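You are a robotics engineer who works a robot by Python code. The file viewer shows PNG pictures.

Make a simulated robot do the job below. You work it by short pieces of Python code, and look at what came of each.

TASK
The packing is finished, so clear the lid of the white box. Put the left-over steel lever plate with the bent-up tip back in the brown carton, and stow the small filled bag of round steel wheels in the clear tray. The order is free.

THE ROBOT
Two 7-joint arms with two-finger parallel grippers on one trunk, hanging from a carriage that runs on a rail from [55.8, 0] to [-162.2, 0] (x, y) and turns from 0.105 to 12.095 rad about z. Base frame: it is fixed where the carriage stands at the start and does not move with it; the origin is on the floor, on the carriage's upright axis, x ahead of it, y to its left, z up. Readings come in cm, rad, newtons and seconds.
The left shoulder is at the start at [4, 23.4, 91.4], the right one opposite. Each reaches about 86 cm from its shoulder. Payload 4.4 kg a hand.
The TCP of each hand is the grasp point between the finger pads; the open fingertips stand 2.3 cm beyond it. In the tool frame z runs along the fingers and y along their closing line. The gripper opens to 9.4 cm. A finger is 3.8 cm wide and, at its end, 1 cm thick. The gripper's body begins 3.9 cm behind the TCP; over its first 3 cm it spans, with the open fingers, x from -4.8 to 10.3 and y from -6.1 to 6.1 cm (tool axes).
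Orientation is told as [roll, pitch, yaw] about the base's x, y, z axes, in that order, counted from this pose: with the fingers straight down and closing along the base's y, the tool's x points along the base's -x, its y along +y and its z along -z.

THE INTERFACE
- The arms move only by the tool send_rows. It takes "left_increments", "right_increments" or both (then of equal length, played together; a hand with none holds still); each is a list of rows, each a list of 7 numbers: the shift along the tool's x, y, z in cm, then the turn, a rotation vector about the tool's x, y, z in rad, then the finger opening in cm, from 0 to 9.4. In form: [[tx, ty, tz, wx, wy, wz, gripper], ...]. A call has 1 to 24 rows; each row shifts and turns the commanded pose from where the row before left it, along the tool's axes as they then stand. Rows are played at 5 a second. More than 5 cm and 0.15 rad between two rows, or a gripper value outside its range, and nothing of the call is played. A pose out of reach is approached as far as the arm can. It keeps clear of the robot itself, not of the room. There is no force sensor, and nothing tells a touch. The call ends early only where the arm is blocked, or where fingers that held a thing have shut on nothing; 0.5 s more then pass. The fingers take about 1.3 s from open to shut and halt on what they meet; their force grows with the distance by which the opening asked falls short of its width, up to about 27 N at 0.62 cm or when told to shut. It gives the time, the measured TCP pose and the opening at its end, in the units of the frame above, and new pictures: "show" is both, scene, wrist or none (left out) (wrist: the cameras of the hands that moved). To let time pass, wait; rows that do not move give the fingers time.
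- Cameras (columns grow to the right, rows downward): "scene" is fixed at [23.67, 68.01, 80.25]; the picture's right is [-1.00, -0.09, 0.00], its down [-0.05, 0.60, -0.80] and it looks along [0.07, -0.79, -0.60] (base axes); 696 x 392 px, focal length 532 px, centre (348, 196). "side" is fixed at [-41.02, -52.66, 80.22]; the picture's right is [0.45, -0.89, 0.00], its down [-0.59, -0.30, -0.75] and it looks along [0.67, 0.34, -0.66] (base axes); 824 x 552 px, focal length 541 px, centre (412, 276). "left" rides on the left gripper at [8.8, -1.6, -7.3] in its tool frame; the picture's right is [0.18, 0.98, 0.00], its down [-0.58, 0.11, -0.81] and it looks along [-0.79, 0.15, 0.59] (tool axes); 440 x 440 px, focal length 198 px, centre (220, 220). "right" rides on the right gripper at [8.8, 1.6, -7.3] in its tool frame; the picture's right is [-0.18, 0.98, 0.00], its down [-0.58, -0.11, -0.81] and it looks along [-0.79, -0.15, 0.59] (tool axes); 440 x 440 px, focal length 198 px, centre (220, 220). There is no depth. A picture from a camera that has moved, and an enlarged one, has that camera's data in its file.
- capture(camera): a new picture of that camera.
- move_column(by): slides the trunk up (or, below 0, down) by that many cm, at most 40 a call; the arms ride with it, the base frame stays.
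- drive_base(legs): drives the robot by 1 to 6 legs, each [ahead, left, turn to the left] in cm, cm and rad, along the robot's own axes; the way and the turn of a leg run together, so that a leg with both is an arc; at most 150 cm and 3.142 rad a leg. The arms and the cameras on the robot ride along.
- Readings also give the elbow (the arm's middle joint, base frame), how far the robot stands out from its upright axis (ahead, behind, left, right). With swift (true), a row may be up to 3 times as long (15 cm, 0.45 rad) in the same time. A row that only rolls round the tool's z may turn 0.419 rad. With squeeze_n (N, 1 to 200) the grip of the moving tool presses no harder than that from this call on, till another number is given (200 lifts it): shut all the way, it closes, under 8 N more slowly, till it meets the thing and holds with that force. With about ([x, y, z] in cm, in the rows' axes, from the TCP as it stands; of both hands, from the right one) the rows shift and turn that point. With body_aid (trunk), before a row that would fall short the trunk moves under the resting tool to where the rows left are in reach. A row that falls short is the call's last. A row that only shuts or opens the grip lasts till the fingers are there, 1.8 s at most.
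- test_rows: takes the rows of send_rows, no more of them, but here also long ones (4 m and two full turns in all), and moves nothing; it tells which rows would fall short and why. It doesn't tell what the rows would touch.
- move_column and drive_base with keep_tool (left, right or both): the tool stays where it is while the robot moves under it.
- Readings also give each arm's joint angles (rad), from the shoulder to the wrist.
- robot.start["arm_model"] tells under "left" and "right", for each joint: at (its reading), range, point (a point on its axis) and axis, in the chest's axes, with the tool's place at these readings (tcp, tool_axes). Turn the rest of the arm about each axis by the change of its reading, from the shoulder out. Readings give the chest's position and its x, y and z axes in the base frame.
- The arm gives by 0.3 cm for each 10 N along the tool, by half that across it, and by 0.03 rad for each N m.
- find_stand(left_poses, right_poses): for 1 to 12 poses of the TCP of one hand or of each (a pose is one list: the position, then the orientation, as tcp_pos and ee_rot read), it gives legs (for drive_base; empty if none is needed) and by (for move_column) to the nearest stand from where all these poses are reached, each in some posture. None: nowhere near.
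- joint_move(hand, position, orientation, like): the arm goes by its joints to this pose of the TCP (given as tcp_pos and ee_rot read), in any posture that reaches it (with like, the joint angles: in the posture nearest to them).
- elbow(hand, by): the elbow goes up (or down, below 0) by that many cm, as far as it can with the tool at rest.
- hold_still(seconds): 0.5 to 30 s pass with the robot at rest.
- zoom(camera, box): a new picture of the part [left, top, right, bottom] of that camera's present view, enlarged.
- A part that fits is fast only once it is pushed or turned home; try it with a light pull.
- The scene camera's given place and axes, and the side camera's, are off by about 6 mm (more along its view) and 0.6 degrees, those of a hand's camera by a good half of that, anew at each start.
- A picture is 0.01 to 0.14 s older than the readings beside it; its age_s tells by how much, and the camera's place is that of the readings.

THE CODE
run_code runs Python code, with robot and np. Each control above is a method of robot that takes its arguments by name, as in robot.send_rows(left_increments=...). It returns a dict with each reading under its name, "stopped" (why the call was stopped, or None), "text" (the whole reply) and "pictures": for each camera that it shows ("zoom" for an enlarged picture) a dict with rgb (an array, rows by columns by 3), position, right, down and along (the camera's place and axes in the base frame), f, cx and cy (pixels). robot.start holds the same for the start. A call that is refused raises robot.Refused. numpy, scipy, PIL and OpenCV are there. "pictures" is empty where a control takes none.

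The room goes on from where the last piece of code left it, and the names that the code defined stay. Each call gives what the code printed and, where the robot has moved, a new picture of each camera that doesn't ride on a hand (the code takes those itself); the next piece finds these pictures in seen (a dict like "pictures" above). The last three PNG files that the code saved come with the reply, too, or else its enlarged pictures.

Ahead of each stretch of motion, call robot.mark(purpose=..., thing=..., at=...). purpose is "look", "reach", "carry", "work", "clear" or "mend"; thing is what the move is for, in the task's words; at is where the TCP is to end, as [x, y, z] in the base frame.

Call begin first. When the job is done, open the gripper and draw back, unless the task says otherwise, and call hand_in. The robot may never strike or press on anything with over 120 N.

Request:
begin()

```text
The code runs in /workdir/runs/start0.
t: 0.0
left_tcp_pos: [37.94, -0.55, 42.61]
left_ee_rot: [0.001, 0.001, -0.001]
left_width: 9.41
left_joint angles: [0.14, -0.084, -0.621, 1.623, 0.014, -1.785, 0.63]
left_elbow: [11.84, 18.32, 54.84]
right_tcp_pos: [40.28, -42.12, 43.71]
right_ee_rot: [-0.002, 0.001, 0.0]
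right_width: 9.41
right_joint angles: [0.063, 0.787, -0.304, 1.682, 0.768, -1.499, 0.293]
right_elbow: [8.66, -49.16, 64.29]
trunk travel left (down, up): [-5.1, 71.9]
robot x, y, heading: [0.0, -0.29, 0.004]
stands out: [45.1, 9.4, 29.7, 57.3]
chest position: [-0.0, -0.03, 91.39]
chest axes: [[1.0, 0.0, 0.0], [0.0, 1.0, 0.0], [0.0, 0.0, 1.0]]
at 0 s; pictures: scene, side
```

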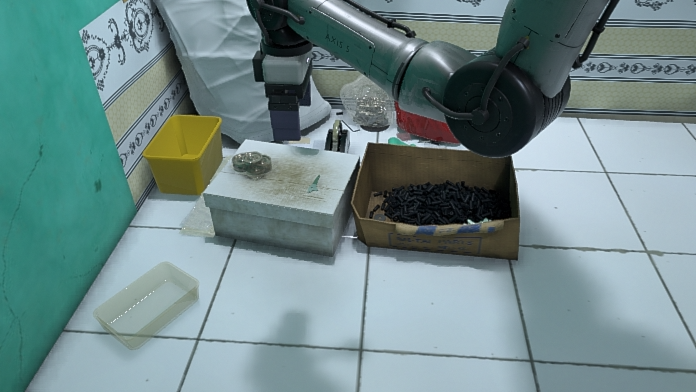

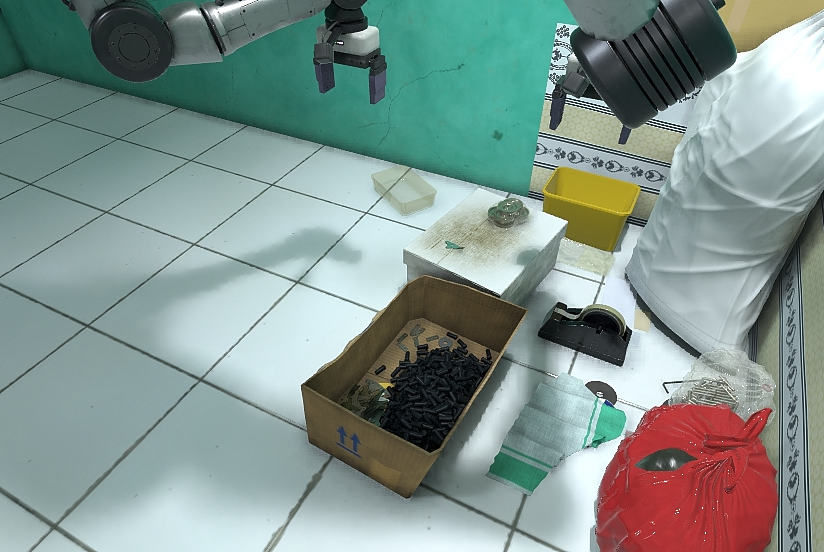

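```python
print(robot.start.keys())
print(robot.start['text'])
print(robot.start['arm_model'])
from PIL import Image
def save(p,name,scale=1):
    im=Image.fromarray(p['rgb'])
    if scale!=1: im=im.resize((int(im.width*scale),int(im.height*scale)),Image.LANCZOS)
    im.save(name)
z1=robot.zoom(camera='scene',box=[195,130,365,260])['pictures']['zoom']
z2=robot.zoom(camera='side',box=[395,175,575,310])['pictures']['zoom']
L0=robot.capture(camera='left')['pictures']['left']
save(z1,'z1.png');save(z2,'z2.png');save(L0,'l0.png',2)
for p in (z1,z2,L0): print({k:(v if k!='rgb' else v.shape) for k,v in p.items()})
```

```text
dict_keys(['stopped', 'text', 't', 'left_tcp_pos', 'left_ee_rot', 'left_width', 'left_joint angles', 'left_elbow', 'right_tcp_pos', 'right_ee_rot', 'right_width', 'right_joint angles', 'right_elbow', 'trunk travel left (down, up)', 'robot x, y, heading', 'stands out', 'chest position', 'chest axes', 'pictures', 'arm_model'])
t: 0.0
left_tcp_pos: [37.94, -0.55, 42.61]
left_ee_rot: [0.001, 0.001, -0.001]
left_width: 9.41
left_joint angles: [0.14, -0.084, -0.621, 1.623, 0.014, -1.785, 0.63]
left_elbow: [11.84, 18.32, 54.84]
right_tcp_pos: [40.28, -42.12, 43.71]
right_ee_rot: [-0.002, 0.001, 0.0]
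right_width: 9.41
right_joint angles: [0.063, 0.787, -0.304, 1.682, 0.768, -1.499, 0.293]
right_elbow: [8.66, -49.16, 64.29]
trunk travel left (down, up): [-5.1, 71.9]
robot x, y, heading: [0.0, -0.29, 0.004]
stands out: [45.1, 9.4, 29.7, 57.3]
chest position: [-0.0, -0.03, 91.39]
chest axes: [[1.0, 0.0, 0.0], [0.0, 1.0, 0.0], [0.0, 0.0, 1.0]]
{'left': {'at': [0.13998, -0.0843, -0.62204, 1.62351, 0.01396, -1.78617, 0.62971], 'range': [[-1.15192, 2.96706], [-0.40143, 2.56563], [-2.56563, 2.56563], [0.03491, 2.51327], [-2.86234, 2.86234], [-2.00713, 2.00713], [-3.00197, 3.00197]], 'point': [[4.0, 16.14, 0.0], [4.0, 23.44, 0.0], [5.56, 22.49, -11.08], [11.7, 18.47, -36.44], [20.49, 12.11, -37.27], [37.97, -0.62, -32.54], [37.97, -0.62, -38.04]], 'axis': [[0.0, -1.0, 0.0], [0.9902, 0.0, 0.1396], [-0.1391, 0.0842, 0.9867], [-0.5865, -0.8098, -0.0136], [-0.7895, 0.5754, -0.2137], [-0.589, -0.8081, 0.0], [0.0, 0.0, 1.0]], 'slides': [False, False, False, False, False, False, False], 'tcp': [37.97, -0.62, -48.74], 'tool_axes': [[-1.0, 0.0, 0.0], [0.0, 1.0, 0.0], [0.0, 0.0, -1.0]]}, 'right': {'at': [0.06318, 0.78645, -0.30334, 1.68215, 0.76725, -1.49941, 0.29304], 'range': [[-1.15192, 2.96706], [-0.40143, 2.56563], [-2.56563, 2.56563], [0.03491, 2.51327], [-2.86234, 2.86234], [-2.00713, 2.00713], [-3.00197, 3.00197]], 'point': [[4.0, -16.14, 0.0], [4.0, -23.43, 0.0], [4.5, -31.39, -7.92], [8.69, -49.29, -26.87], [19.11, -48.41, -29.85], [40.25, -42.03, -31.43], [40.25, -42.03, -36.93]], 'axis': [[0.0, -1.0, 0.0], [-0.998, 0.0, -0.0632], [0.0446, -0.7079, -0.7049], [0.2554, -0.6741, 0.6931], [0.9549, 0.2883, -0.0714], [0.2892, -0.9573, 0.001], [0.0003, -0.0009, -1.0]], 'slides': [False, False, False, False, False, False, False], 'tcp': [40.25, -42.04, -47.63], 'tool_axes': [[-1.0,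 -0.0002, -0.0003], [-0.0002, 1.0, -0.0009], [0.0003, -0.0009, -1.0]]}}
{'position': array([23.67, 68.01, 80.25]), 'right': array([-0.9959, -0.0909,  0.    ]), 'down': array([-0.0547,  0.6   , -0.7981]), 'along': array([ 0.0725, -0.7948, -0.6025]), 'f': 1605.5, 'cx': 553.0, 'cy': 199.0, 'age_s': 0.04, 'rgb': (392, 696, 3)}
{'position': array([-41.02, -52.66,  80.22]), 'right': array([ 0.4495, -0.8933,  0.    ]), 'down': array([-0.5914, -0.2976, -0.7494]), 'along': array([ 0.6695,  0.3369, -0.6621]), 'f': 2211.9, 'cx': 113.5, 'cy': 413.0, 'age_s': 0.038, 'rgb': (552, 824, 3)}
{'position': array([29.18, -2.24, 49.96]), 'right': array([-0.1826,  0.9832,  0.0017]), 'down': array([0.5819, 0.1067, 0.8062]), 'along': array([ 0.7925,  0.1482, -0.5916]), 'f': 197.6, 'cx': 220.0, 'cy': 220.0, 'age_s': 0.04, 'rgb': (440, 440, 3)}
at 0 s; pictures: z1.png, z2.png, l0.png
```

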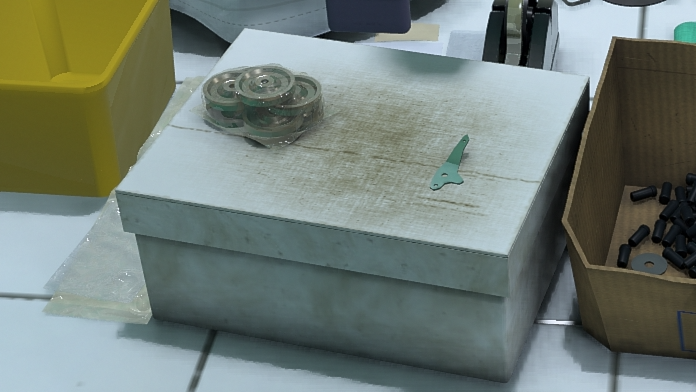

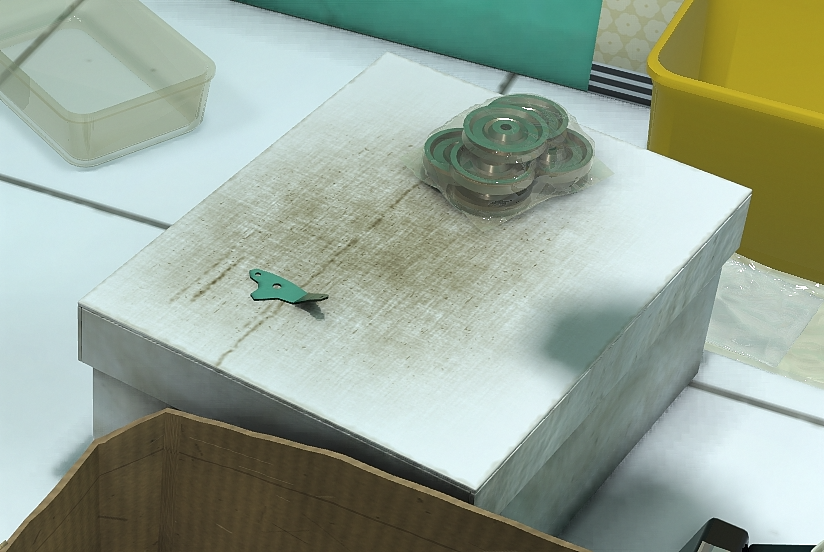

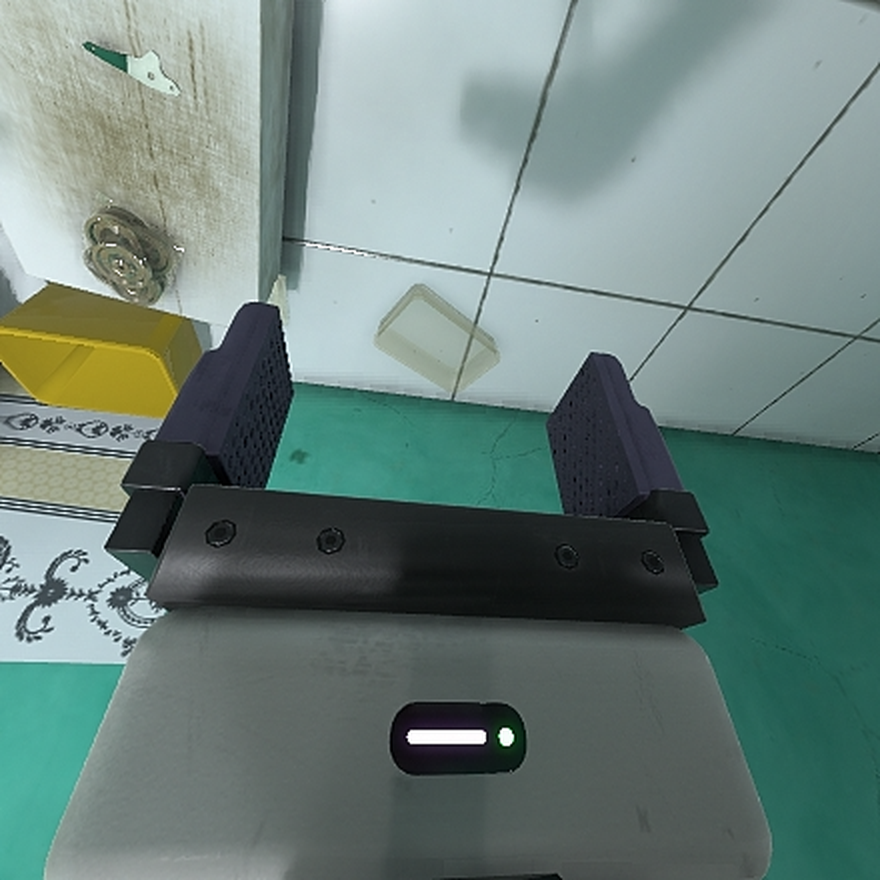

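```python
S0=robot.start['pictures']['scene']; D0=robot.start['pictures']['side']
def ray(p,u,v):
    d=np.array(p['along'])+ (u-p['cx'])/p['f']*np.array(p['right'])+(v-p['cy'])/p['f']*np.array(p['down'])
    return np.array(p['position'],float),d/np.linalg.norm(d)
def tri(*obs):
    A=np.zeros((3,3));b=np.zeros(3);rs=[]
    for p,u,v in obs:
        o,d=ray(p,u,v);M=np.eye(3)-np.outer(d,d);A+=M;b+=M@o;rs.append((o,M))
    x=np.linalg.solve(A,b)
    return x.round(2),[round(float(np.linalg.norm(M@(x-o))),2) for o,M in rs]
def onz(p,u,v,z):
    o,d=ray(p,u,v);return (o+d*(z-o[2])/d[2]).round(2)
def proj(p,x):
    d=np.array(x)-p['position'];w=d@p['along']
    return np.array([p['cx']+p['f']*(d@p['right'])/w,p['cy']+p['f']*(d@p['down'])/w]).round(1)
print('lid corners')
print(tri((z1,116,190),(z2,388,53)))
print(tri((z1,508,256),(z2,79,303)))
print(tri((z1,589,76),(z2,474,491)))
print(tri((z1,245,29),(z2,751,189)))
pz1=robot.zoom(camera='scene',box=[285,165,345,205])['pictures']['zoom']
pz2=robot.zoom(camera='side',box=[425,225,485,265])['pictures']['zoom']
pz3=robot.zoom(camera='left',box=[30,0,104,74])['pictures']['zoom']
save(pz1,'z1.png');save(pz2,'z2.png');save(pz3,'z3.png')
for p in (pz1,pz2,pz3): print({k:(v if k!='rgb' else v.shape) for k,v in p.items()})
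```

```text
lid corners
(array([ 61.94, -18.47,  12.99]), [0.4, 0.4])
(array([ 33.78, -13.46,  13.2 ]), [0.43, 0.43])
(array([ 29.91, -35.23,  13.39]), [0.63, 0.63])
(array([ 58.1 , -40.19,  13.13]), [0.49, 0.49])
{'position': array([23.67, 68.01, 80.25]), 'right': array([-0.9959, -0.0909,  0.    ]), 'down': array([-0.0547,  0.6   , -0.7981]), 'along': array([ 0.0725, -0.7948, -0.6025]), 'f': 5218.0, 'cx': 671.4, 'cy': 303.8, 'age_s': 0.04, 'rgb': (392, 696, 3)}
{'position': array([-41.02, -52.66,  80.22]), 'right': array([ 0.4495, -0.8933,  0.    ]), 'down': array([-0.5914, -0.2976, -0.7494]), 'along': array([ 0.6695,  0.3369, -0.6621]), 'f': 7429.0, 'cx': -178.5, 'cy': 701.7, 'age_s': 0.038, 'rgb': (552, 824, 3)}
{'position': array([29.18, -2.24, 49.96]), 'right': array([-0.1826,  0.9832,  0.0017]), 'down': array([0.5819, 0.1067, 0.8062]), 'along': array([ 0.7925,  0.1482, -0.5916]), 'f': 1175.2, 'cx': 1129.7, 'cy': 1308.1, 'age_s': 0.04, 'rgb': (440, 440, 3)}
at 0 s; pictures: z1.png, z2.png, z3.png
```

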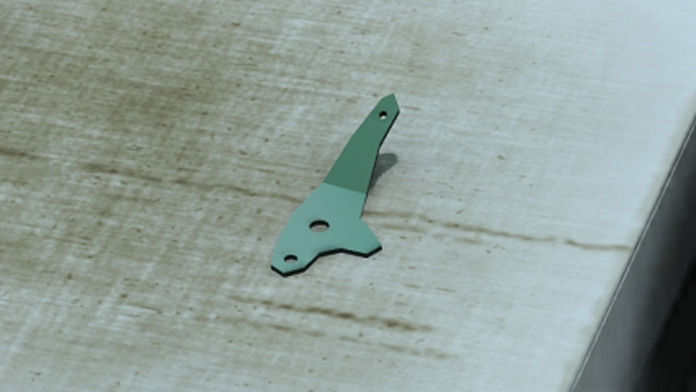

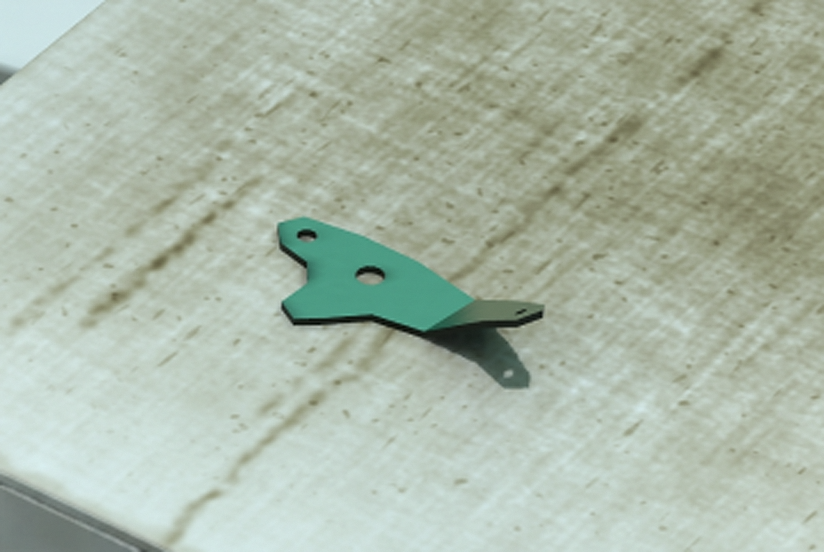

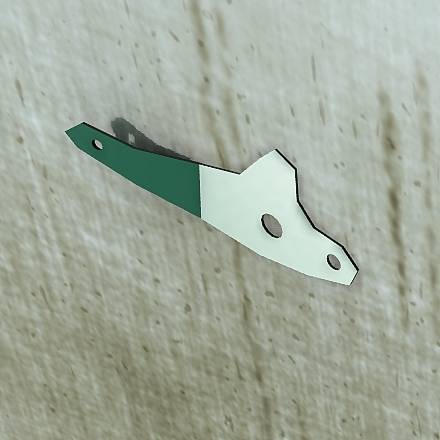

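```python
feat={'A':[(291,258),(307,235),(334,262)],'B':[(319,226),(370,274),(272,225.5)],'C':[(383,114.5),(521,311),(97.5,144.5)],
'D':[(324,182),(475,300),(201,218)],'E':[(366,193),(424,331),(200,165)],'T':[(393,93),(543,305),(65,131)]}
for k,v in feat.items():
    print(k,tri(*[(p,*uv) for p,uv in zip((pz1,pz2,pz3),v)]), tri(*[(p,*uv) for p,uv in zip((pz1,pz2),v)]))
R0=robot.capture(camera='right')['pictures']['right']
bz1=robot.zoom(camera='scene',box=[220,145,285,185])['pictures']['zoom']
bz2=robot.zoom(camera='side',box=[475,190,542,235])['pictures']['zoom']
save(bz1,'z1.png');save(bz2,'z2.png');save(R0,'z3.png',2)
```

```text
A (array([ 39.97, -20.  ,  13.28]), [0.74, 0.57, 0.69]) (array([ 39.6 , -20.41,  13.45]), [0.49, 0.49])
B (array([ 39.54, -21.2 ,  13.26]), [0.75, 0.56, 0.69]) (array([ 39.16, -21.61,  13.45]), [0.49, 0.49])
C (array([ 38.5 , -23.97,  14.28]), [0.8, 0.55, 0.71]) (array([ 38.1 , -24.37,  14.51]), [0.5, 0.5])
D (array([ 39.68, -22.81,  13.25]), [0.77, 0.56, 0.71]) (array([ 39.29, -23.22,  13.45]), [0.49, 0.49])
E (array([ 38.7 , -22.44,  13.26]), [0.79, 0.57, 0.72]) (array([ 38.3 , -22.85,  13.47]), [0.51, 0.51])
T (array([ 38.32, -24.35,  14.62]), [0.78, 0.52, 0.7]) (array([ 37.94, -24.74,  14.85]), [0.48, 0.48])
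at 0 s; pictures: z1.png, z2.png, z3.png
```

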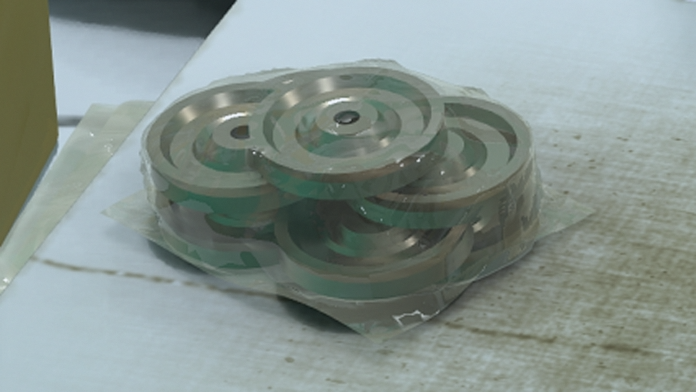

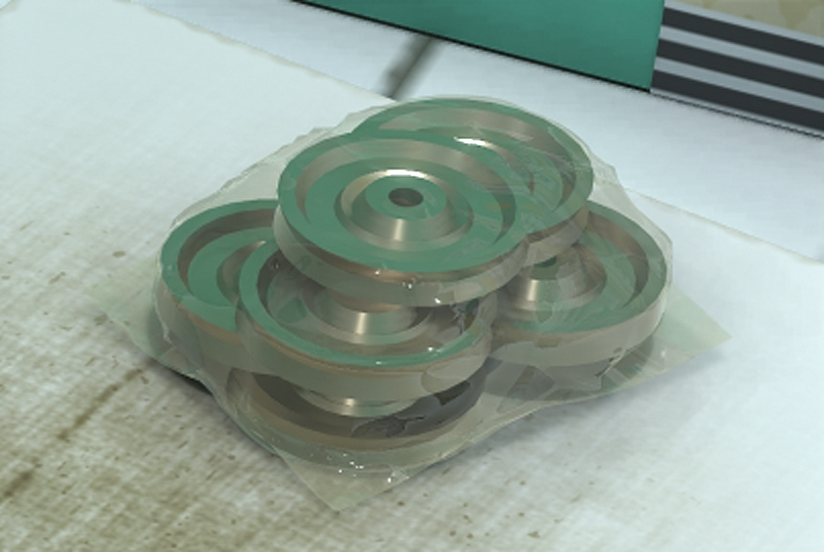

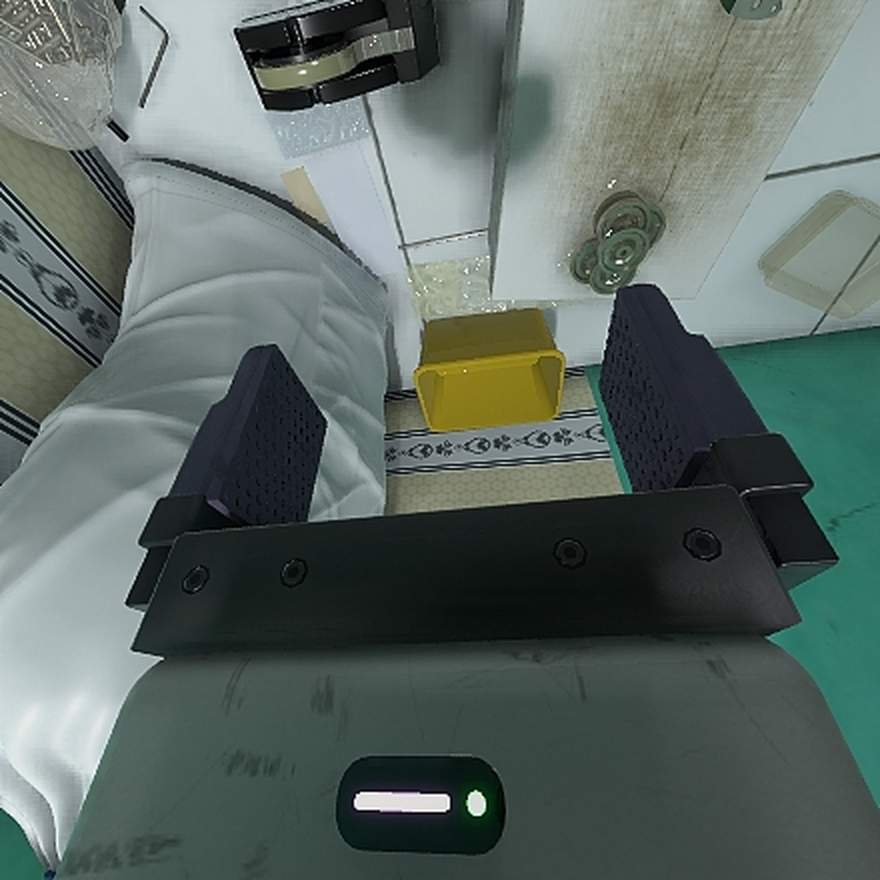

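```python
bz3=robot.zoom(camera='left',box=[28,88,102,162])['pictures']['zoom']
bz4=robot.zoom(camera='right',box=[272,82,346,156])['pictures']['zoom']
pz4=robot.zoom(camera='right',box=[340,0,414,74])['pictures']['zoom']
save(bz3,'z1.png',2);save(bz4,'z2.png',2);save(pz4,'z3.png',2)
```

```text
at 0 s; pictures: z1.png, z2.png, z3.png
```

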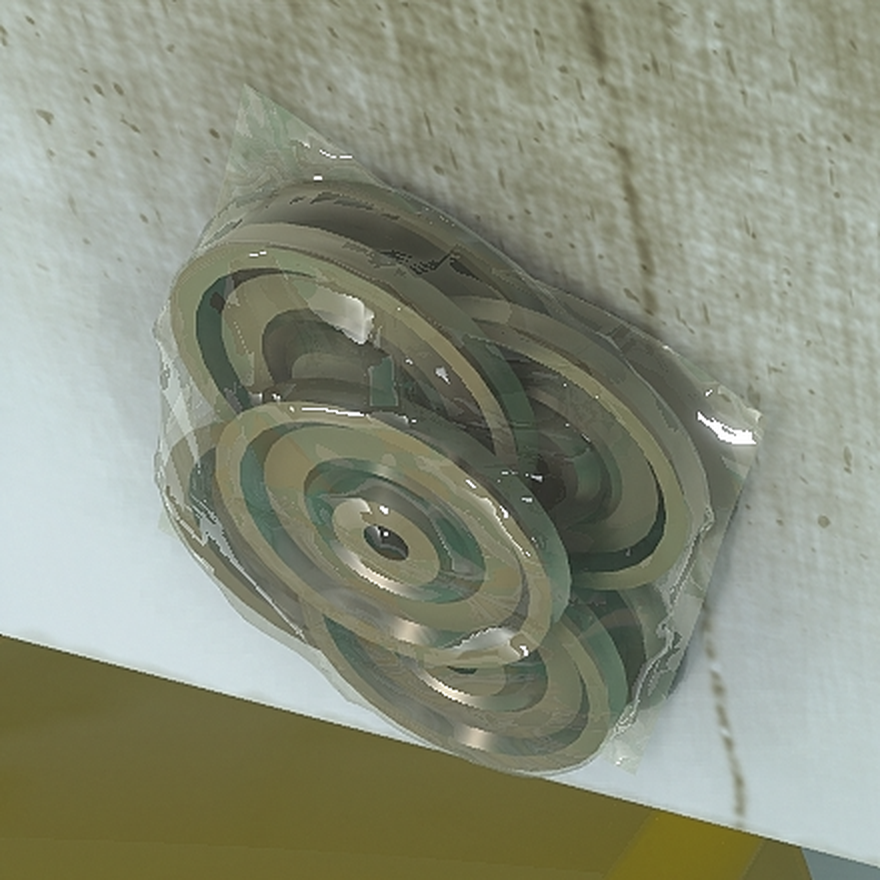

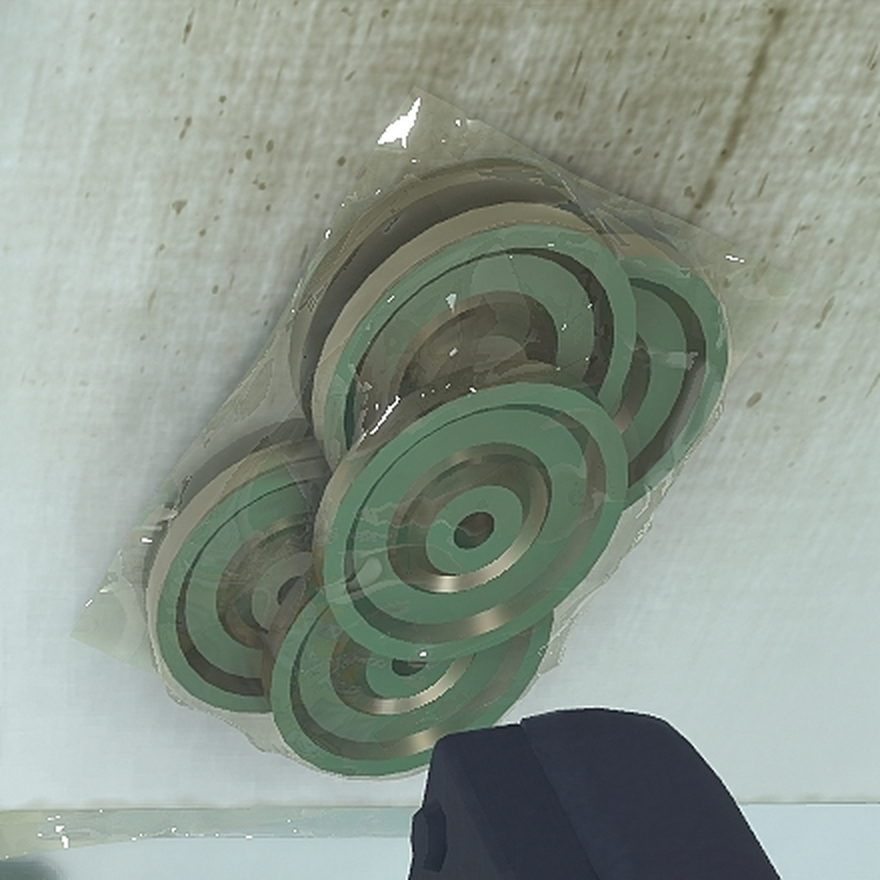

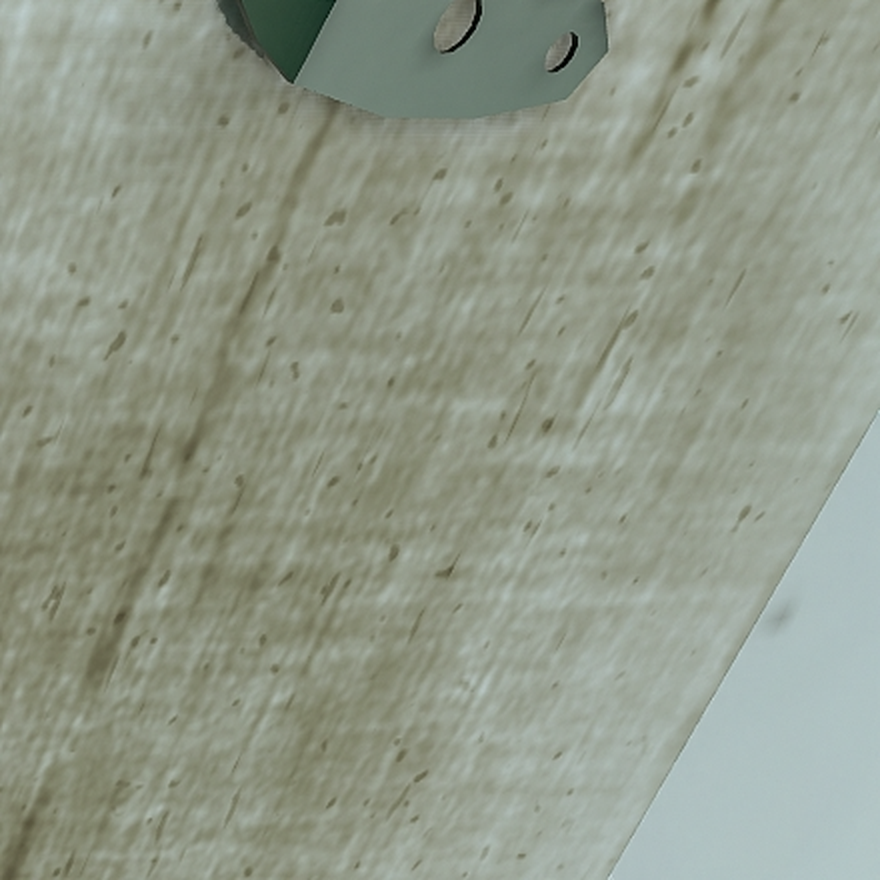

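```python
tz1=robot.zoom(camera='scene',box=[80,250,220,360])['pictures']['zoom']
tz2=robot.zoom(camera='side',box=[360,155,455,220])['pictures']['zoom']
tz3=robot.zoom(camera='left',box=[180,130,260,210])['pictures']['zoom']
save(tz1,'z1.png');save(tz2,'z2.png');save(tz3,'z3.png',2)
```

```text
at 0 s; pictures: z1.png, z2.png, z3.png
```

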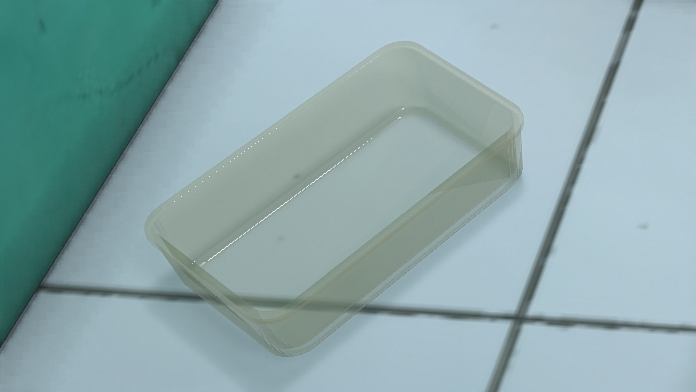

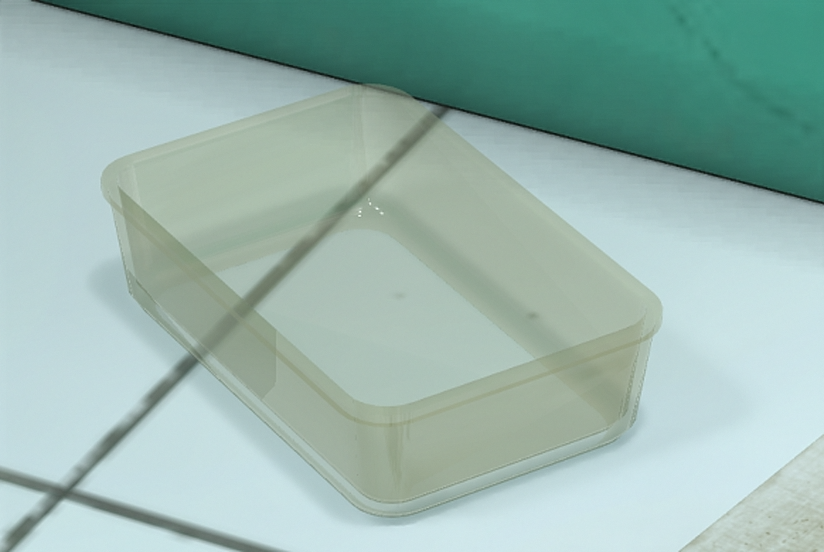

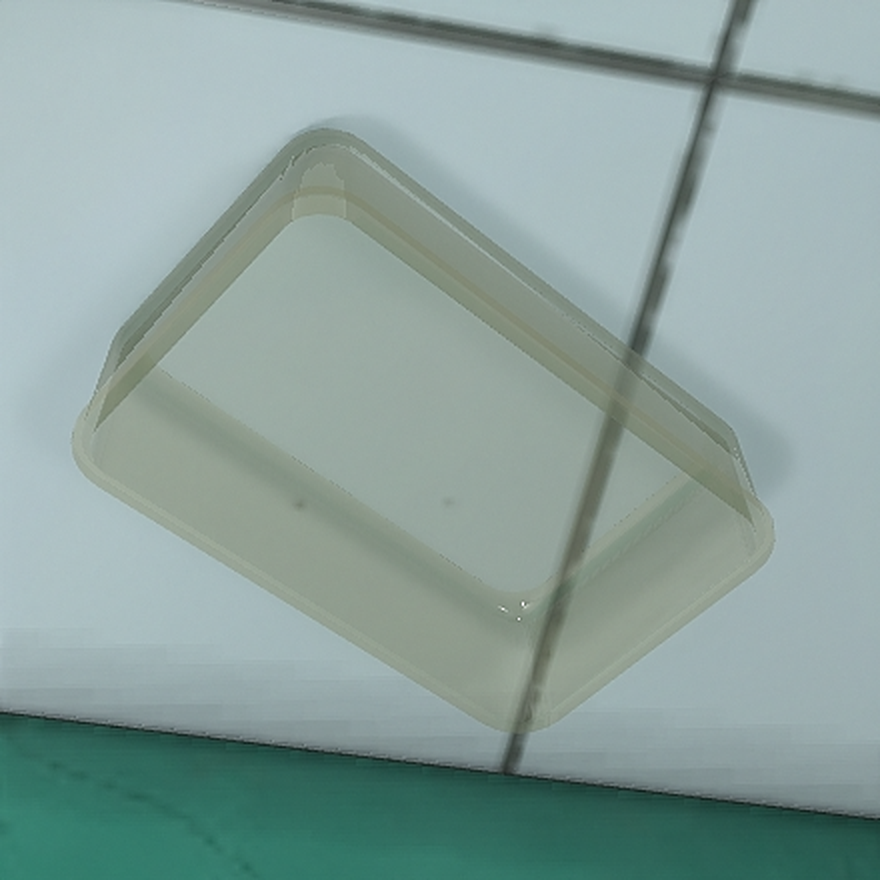

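```python
cz1=robot.zoom(camera='scene',box=[335,135,535,270])['pictures']['zoom']
cz2=robot.zoom(camera='side',box=[285,265,545,505])['pictures']['zoom']
cz3=robot.zoom(camera='side',box=[330,305,500,440])['pictures']['zoom']
save(cz1,'z1.png',1.5);save(cz2,'z2.png',1.5);save(cz3,'z3.png',1.5)
```

```text
at 0 s; pictures: z1.png, z2.png, z3.png
```

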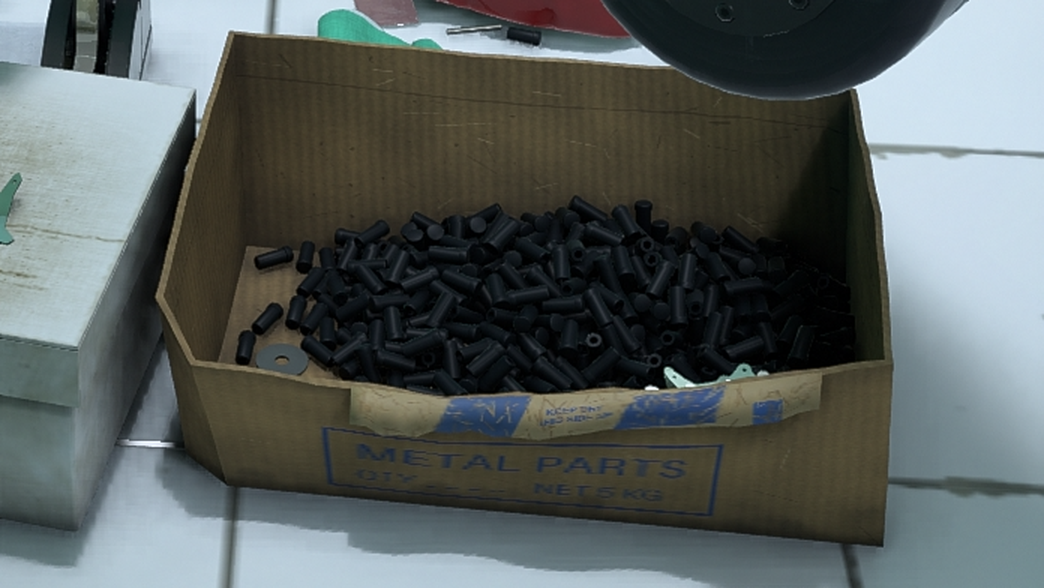

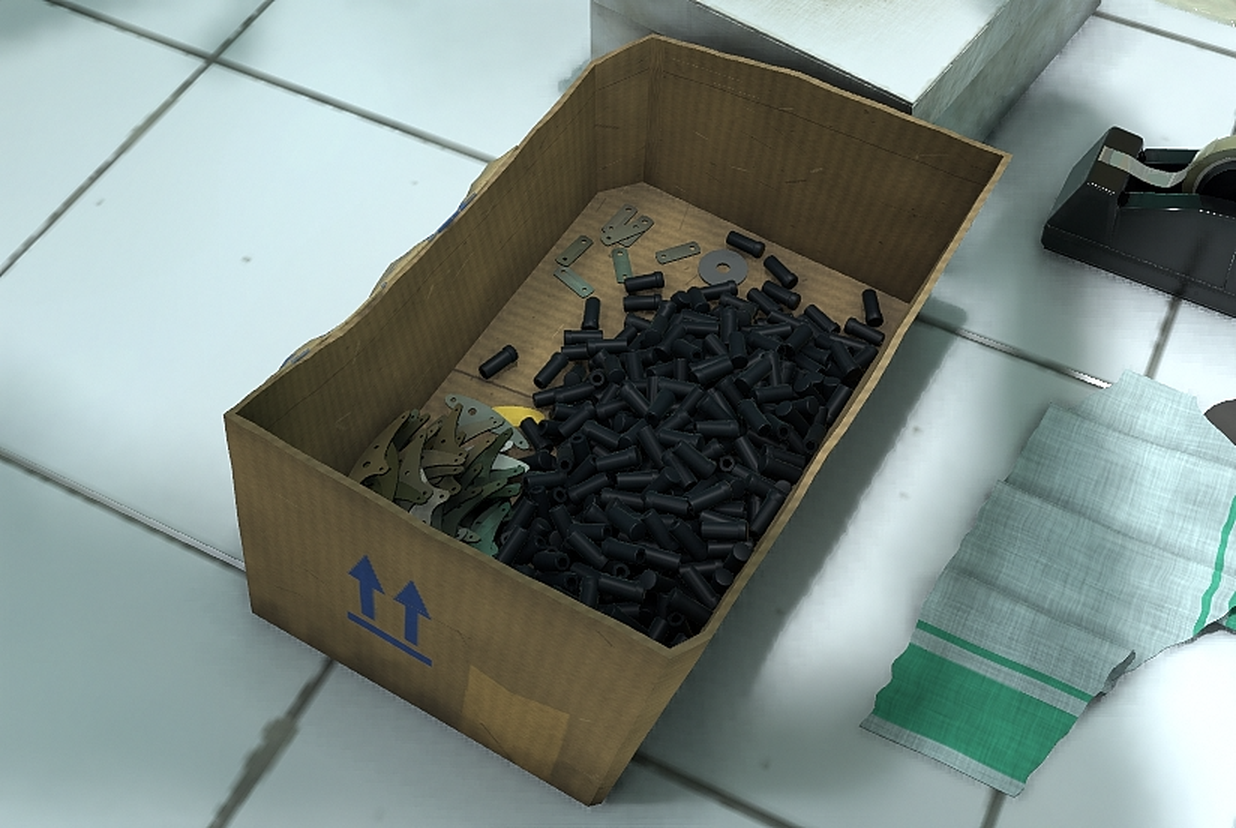

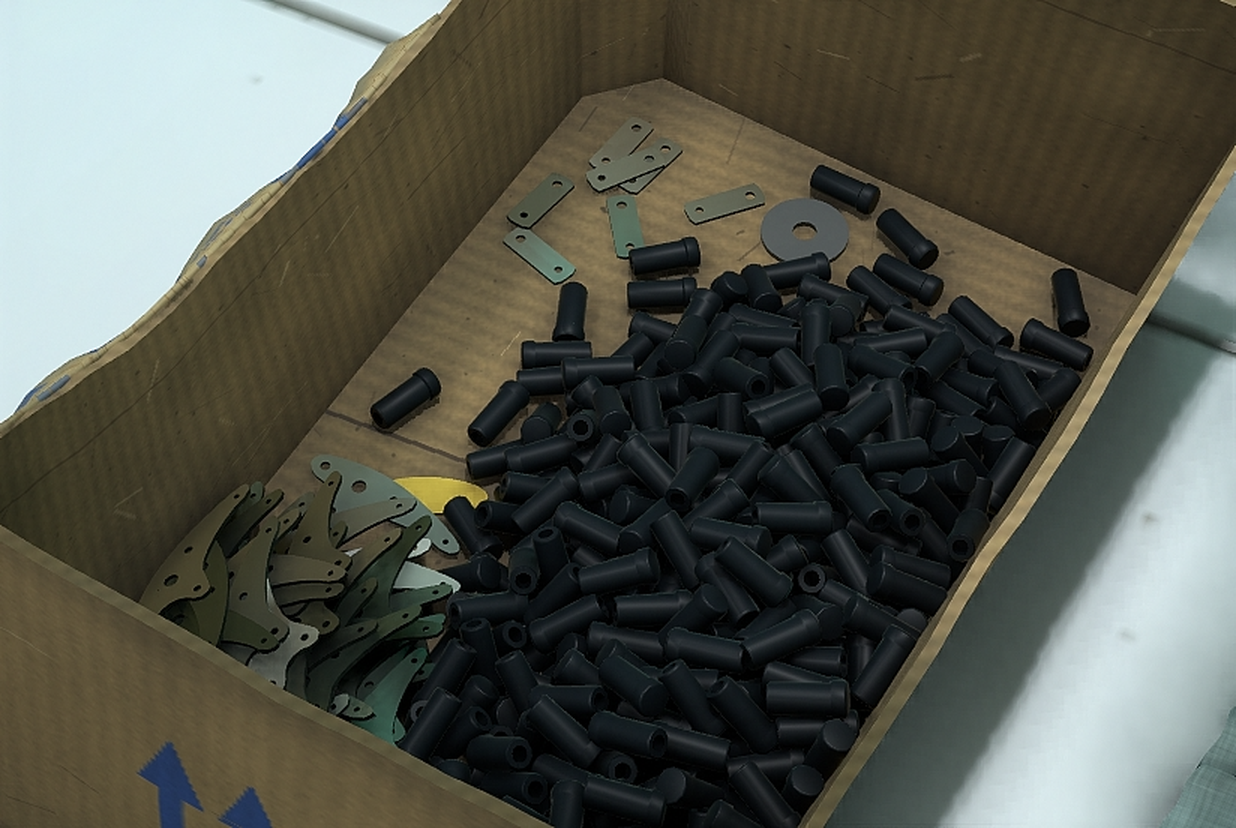

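```python
from scipy.optimize import least_squares
from scipy.spatial.transform import Rotation as Rot
OBS=[]
def add(name,cam,p,u,v,s=1,sig=0.4):
    basef={'scene':532,'side':541,'left':197.6,'right':197.6}[cam]
    OBS.append((name,cam,p,u/s,v/s,sig*p['f']/basef))
for k,v in feat.items():
    for cam,p,uv in zip(('scene','side','left'),(pz1,pz2,pz3),v): add(k,cam,p,*uv,sig=0.25)
add('A','right',pz4,561,51,2);add('B','right',pz4,458,22,2);add('D','right',pz4,294,83,2)
add('bt','scene',bz1,346,118);add('bt','side',bz2,405,197);add('bt','left',bz3,387,541,2);add('bt','right',bz4,474,530,2)
add('b1','scene',bz1,597,210,sig=1);add('b1','side',bz2,337,511);add('b1','left',bz3,247,84,2);add('b1','right',bz4,417,88,2)
add('b2','scene',bz1,370,338,sig=1);add('b2','side',bz2,85,290,sig=1);add('b2','left',bz3,765,408,2,sig=1);add('b2','right',bz4,795,272,2,sig=1)
add('b3','scene',bz1,103,211);add('b3','left',bz3,635,773,2)
add('b4','side',bz2,731,338);add('b4','right',bz4,72,636,2);add('b4','left',bz3,160,528,2)
for n,a,b,c in [('f1',(297,176),(532,315),(299,504)),('f2',(281,239),(398,295),(449,502)),('f3',(519,318),(60,493),(714,80)),('f4',(42,287),(447,108),(510,773))]:
    add(n,'scene',tz1,*a);add(n,'side',tz2,*b);add(n,'left',tz3,*c,2)
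for n,a,b in [('l1',(116,190),(388,53)),('l2',(508,256),(79,303)),('l3',(589,76),(474,491)),('l4',(245,29),(751,189))]:
    add(n,'scene',z1,*a,sig=.6);add(n,'side',z2,*b,sig=.6)
add('l4','right',R0,493,299,2,sig=1);add('l1','right',R0,694,298,2,sig=1)
for n,a,b in [('c1',(231,32),(1011,155)),('c2',(158,297),(655,35)),('c3',(190,365),(592,63)),('c4',(891,363),(225,414)),('fc5',(884,545),(252,612))]:
    add(n,'scene',cz1,*a,1.5,sig=.7);add(n,'side',cz2,*b,1.5,sig=.7)
add('w','scene',cz1,281,360,1.5);add('w','side',cz3,805,231,1.5)
CAMS=['scene','side','left','right']
def corr(p,c):
    M=np.array([p['right'],p['down'],p['along']]).T
    M2=M@Rot.from_rotvec(c[3:6]).as_matrix()
    q=dict(p);q['position']=p['position']+M@c[:3];q['right'],q['down'],q['along']=M2.T
    return q
def projf(p,x):
    d=np.array(x)-p['position'];w=d@p['along']
    return np.array([p['cx']+p['f']*(d@p['right'])/w,p['cy']+p['f']*(d@p['down'])/w])
def BA(known={}):
    names=sorted({o[0] for o in OBS})
    X0=[]
    for n in names:
        ob=[(o[2],o[3],o[4]) for o in OBS if o[0]==n]
        X0.append(known[n][0] if n in known else tri(*ob)[0])
    def res(x):
        C=x[:24].reshape(4,6);P=dict(zip(names,x[24:].reshape(-1,3)));r=[]
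        for n,cam,p,u,v,s in OBS:
            r+=list((projf(corr(p,C[CAMS.index(cam)]),P[n])-(u,v))/s)
        for i in range(4):
            k=1 if i<2 else 0.55
            r+=list(C[i]/(k*np.array([.4,.4,.7,.007,.007,.007])))
        for n in names:
            if n[0]=='f': r.append(P[n][2]/0.05)
            if n in known: r+=list((P[n]-known[n][0])/known[n][1])
        return np.array(r)
    s=least_squares(res,np.r_[np.zeros(24),np.ravel(X0)],x_scale='jac')
    cov=np.linalg.inv(s.jac.T@s.jac);sd=np.sqrt(np.diag(cov))
    C=dict(zip(CAMS,s.x[:24].reshape(4,6)));P=dict(zip(names,s.x[24:].reshape(-1,3)));SD=dict(zip(names,sd[24:].reshape(-1,3)))
    print('cost',2*s.cost,'dof',len(s.fun)-len(s.x),'max',np.abs(s.fun).max())
    return C,P,SD
C,P,SD=BA()
for k in C: print(k,C[k].round(4))
for k in P: print(k,P[k].round(2),SD[k].round(2))
```

```text
cost 21.47561793086576 dof 74 max 1.4337398797886265
scene [ 0.0489  0.3669 -0.6912 -0.0095 -0.0028  0.0086]
side [ 0.1507  0.228   0.4556  0.0038 -0.0012 -0.0038]
left [ 0.0456 -0.0536 -0.312   0.0027 -0.0008 -0.0004]
right [-0.0706  0.0107  0.552  -0.0006 -0.0027  0.0009]
A [ 40.18 -19.83  12.6 ] [0.21 0.18 0.1 ]
B [ 39.73 -21.04  12.6 ] [0.21 0.18 0.1 ]
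C [ 38.66 -23.81  13.65] [0.22 0.18 0.1 ]
D [ 39.88 -22.64  12.6 ] [0.22 0.18 0.1 ]
E [ 38.89 -22.27  12.6 ] [0.22 0.18 0.1 ]
T [ 38.47 -24.19  14.01] [0.22 0.18 0.1 ]
b1 [ 48.63 -28.54  12.58] [0.23 0.19 0.13]
b2 [ 52.24 -22.56  12.94] [0.25 0.21 0.19]
b3 [ 59.68 -26.96  13.07] [0.27 0.26 0.2 ]
b4 [ 56.16 -33.09  12.9 ] [0.24 0.2  0.15]
bt [ 53.87 -27.59  15.49] [0.23 0.19 0.12]
c1 [ 28.95 -40.54  12.47] [0.27 0.22 0.2 ]
c2 [ 31.22 -19.3   10.4 ] [0.25 0.22 0.17]
c3 [ 29.37 -16.32   8.62] [0.25 0.23 0.17]
c4 [ -2.59 -14.42  12.44] [0.26 0.24 0.18]
f1 [72.45  1.61  0.  ] [0.28 0.24 0.05]
f2 [71.54  5.98  0.  ] [0.28 0.24 0.05]
f3 [ 5.709e+01  9.990e+00 -1.000e-02] [0.25 0.24 0.05]
f4 [82.84 10.07 -0.  ] [0.31 0.26 0.05]
fc5 [-4.630e+00 -1.545e+01  1.000e-02] [0.27 0.25 0.05]
l1 [ 62.61 -17.89  12.33] [0.26 0.22 0.15]
l2 [ 34.35 -12.82  12.33] [0.23 0.21 0.14]
l3 [ 30.44 -34.72  12.4 ] [0.25 0.21 0.17]
l4 [ 58.69 -39.7   12.4 ] [0.28 0.22 0.19]
w [ 25.24 -26.71   0.58] [0.24 0.21 0.14]
at 0 s; pictures: none, as the robot has not moved
```

```python
import cv2
def top(p,cam,z,x0,x1,y0,y1,ppc,grid=1):
    q=corr(p,C[cam]) if cam else p
    # picture: right = -y, up = +x
    ys=np.arange(y1,y0,-1/ppc);xs=np.arange(x1,x0,-1/ppc)
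    Y,X=np.meshgrid(ys,xs);d=np.stack([X,Y,np.full_like(X,z)],-1)-q['position']
    w=d@q['along'];U=q['cx']+q['f']*(d@q['right'])/w;V=q['cy']+q['f']*(d@q['down'])/w
    im=cv2.remap(p['rgb'],(U-.5).astype('f4'),(V-.5).astype('f4'),cv2.INTER_CUBIC)
    ov=im.copy()
    for x in np.arange(np.ceil(x0/grid)*grid,x1,grid):
        r=int((x1-x)*ppc);cv2.line(ov,(0,r),(im.shape[1],r),(255,0,0),1);cv2.putText(im,'%g'%x,(2,r-2),0,.4,(255,255,0),1);cv2.putText(ov,'%g'%x,(2,r-2),0,.4,(255,255,0),1)
    for y in np.arange(np.ceil(y0/grid)*grid,y1,grid):
        c=int((y1-y)*ppc);cv2.line(ov,(c,0),(c,im.shape[0]),(255,0,0),1);cv2.putText(im,'%g'%y,(c+2,12),0,.4,(0,0,255),1);cv2.putText(ov,'%g'%y,(c+2,12),0,.4,(0,0,255),1)
    return cv2.addWeighted(im,.7,ov,.3,0)
Image.fromarray(top(pz3,'left',12.6,36,43,-26,-18,100)).save('z1.png')
a=top(bz3,'left',14.0,47,61,-35,-21,45);b=top(bz4,'right',14.0,47,61,-35,-21,45)
c=top(bz1,'scene',14.0,47,61,-35,-21,45);d=top(bz2,'side',14.0,47,61,-35,-21,45)
Image.fromarray(np.vstack([np.hstack([a,b]),np.hstack([c,d])])).save('z2.png')
q1,q2,q3=corr(tz1,C['scene']),corr(tz2,C['side']),corr(tz3,C['left'])
print(tri((q1,404,41),(q2,662,312),(q3,73/2,447/2)))
print(tri((q1,145,229),(q2,383,84),(q3,525/2,731/2)))
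a=top(tz1,'scene',4.5,54,82,-8,20,18,2);b=top(tz2,'side',4.5,54,82,-8,20,18,2);c=top(tz3,'left',4.5,54,82,-8,20,18,2)
Image.fromarray(np.hstack([a,b,c])).save('z3.png')
```

```text
(array([67.73, -4.89,  4.54]), [0.06, 0.13, 0.07])
(array([76.38,  9.17,  4.28]), [0.12, 0.16, 0.07])
at 0 s; pictures: z1.png, z2.png, z3.png
```

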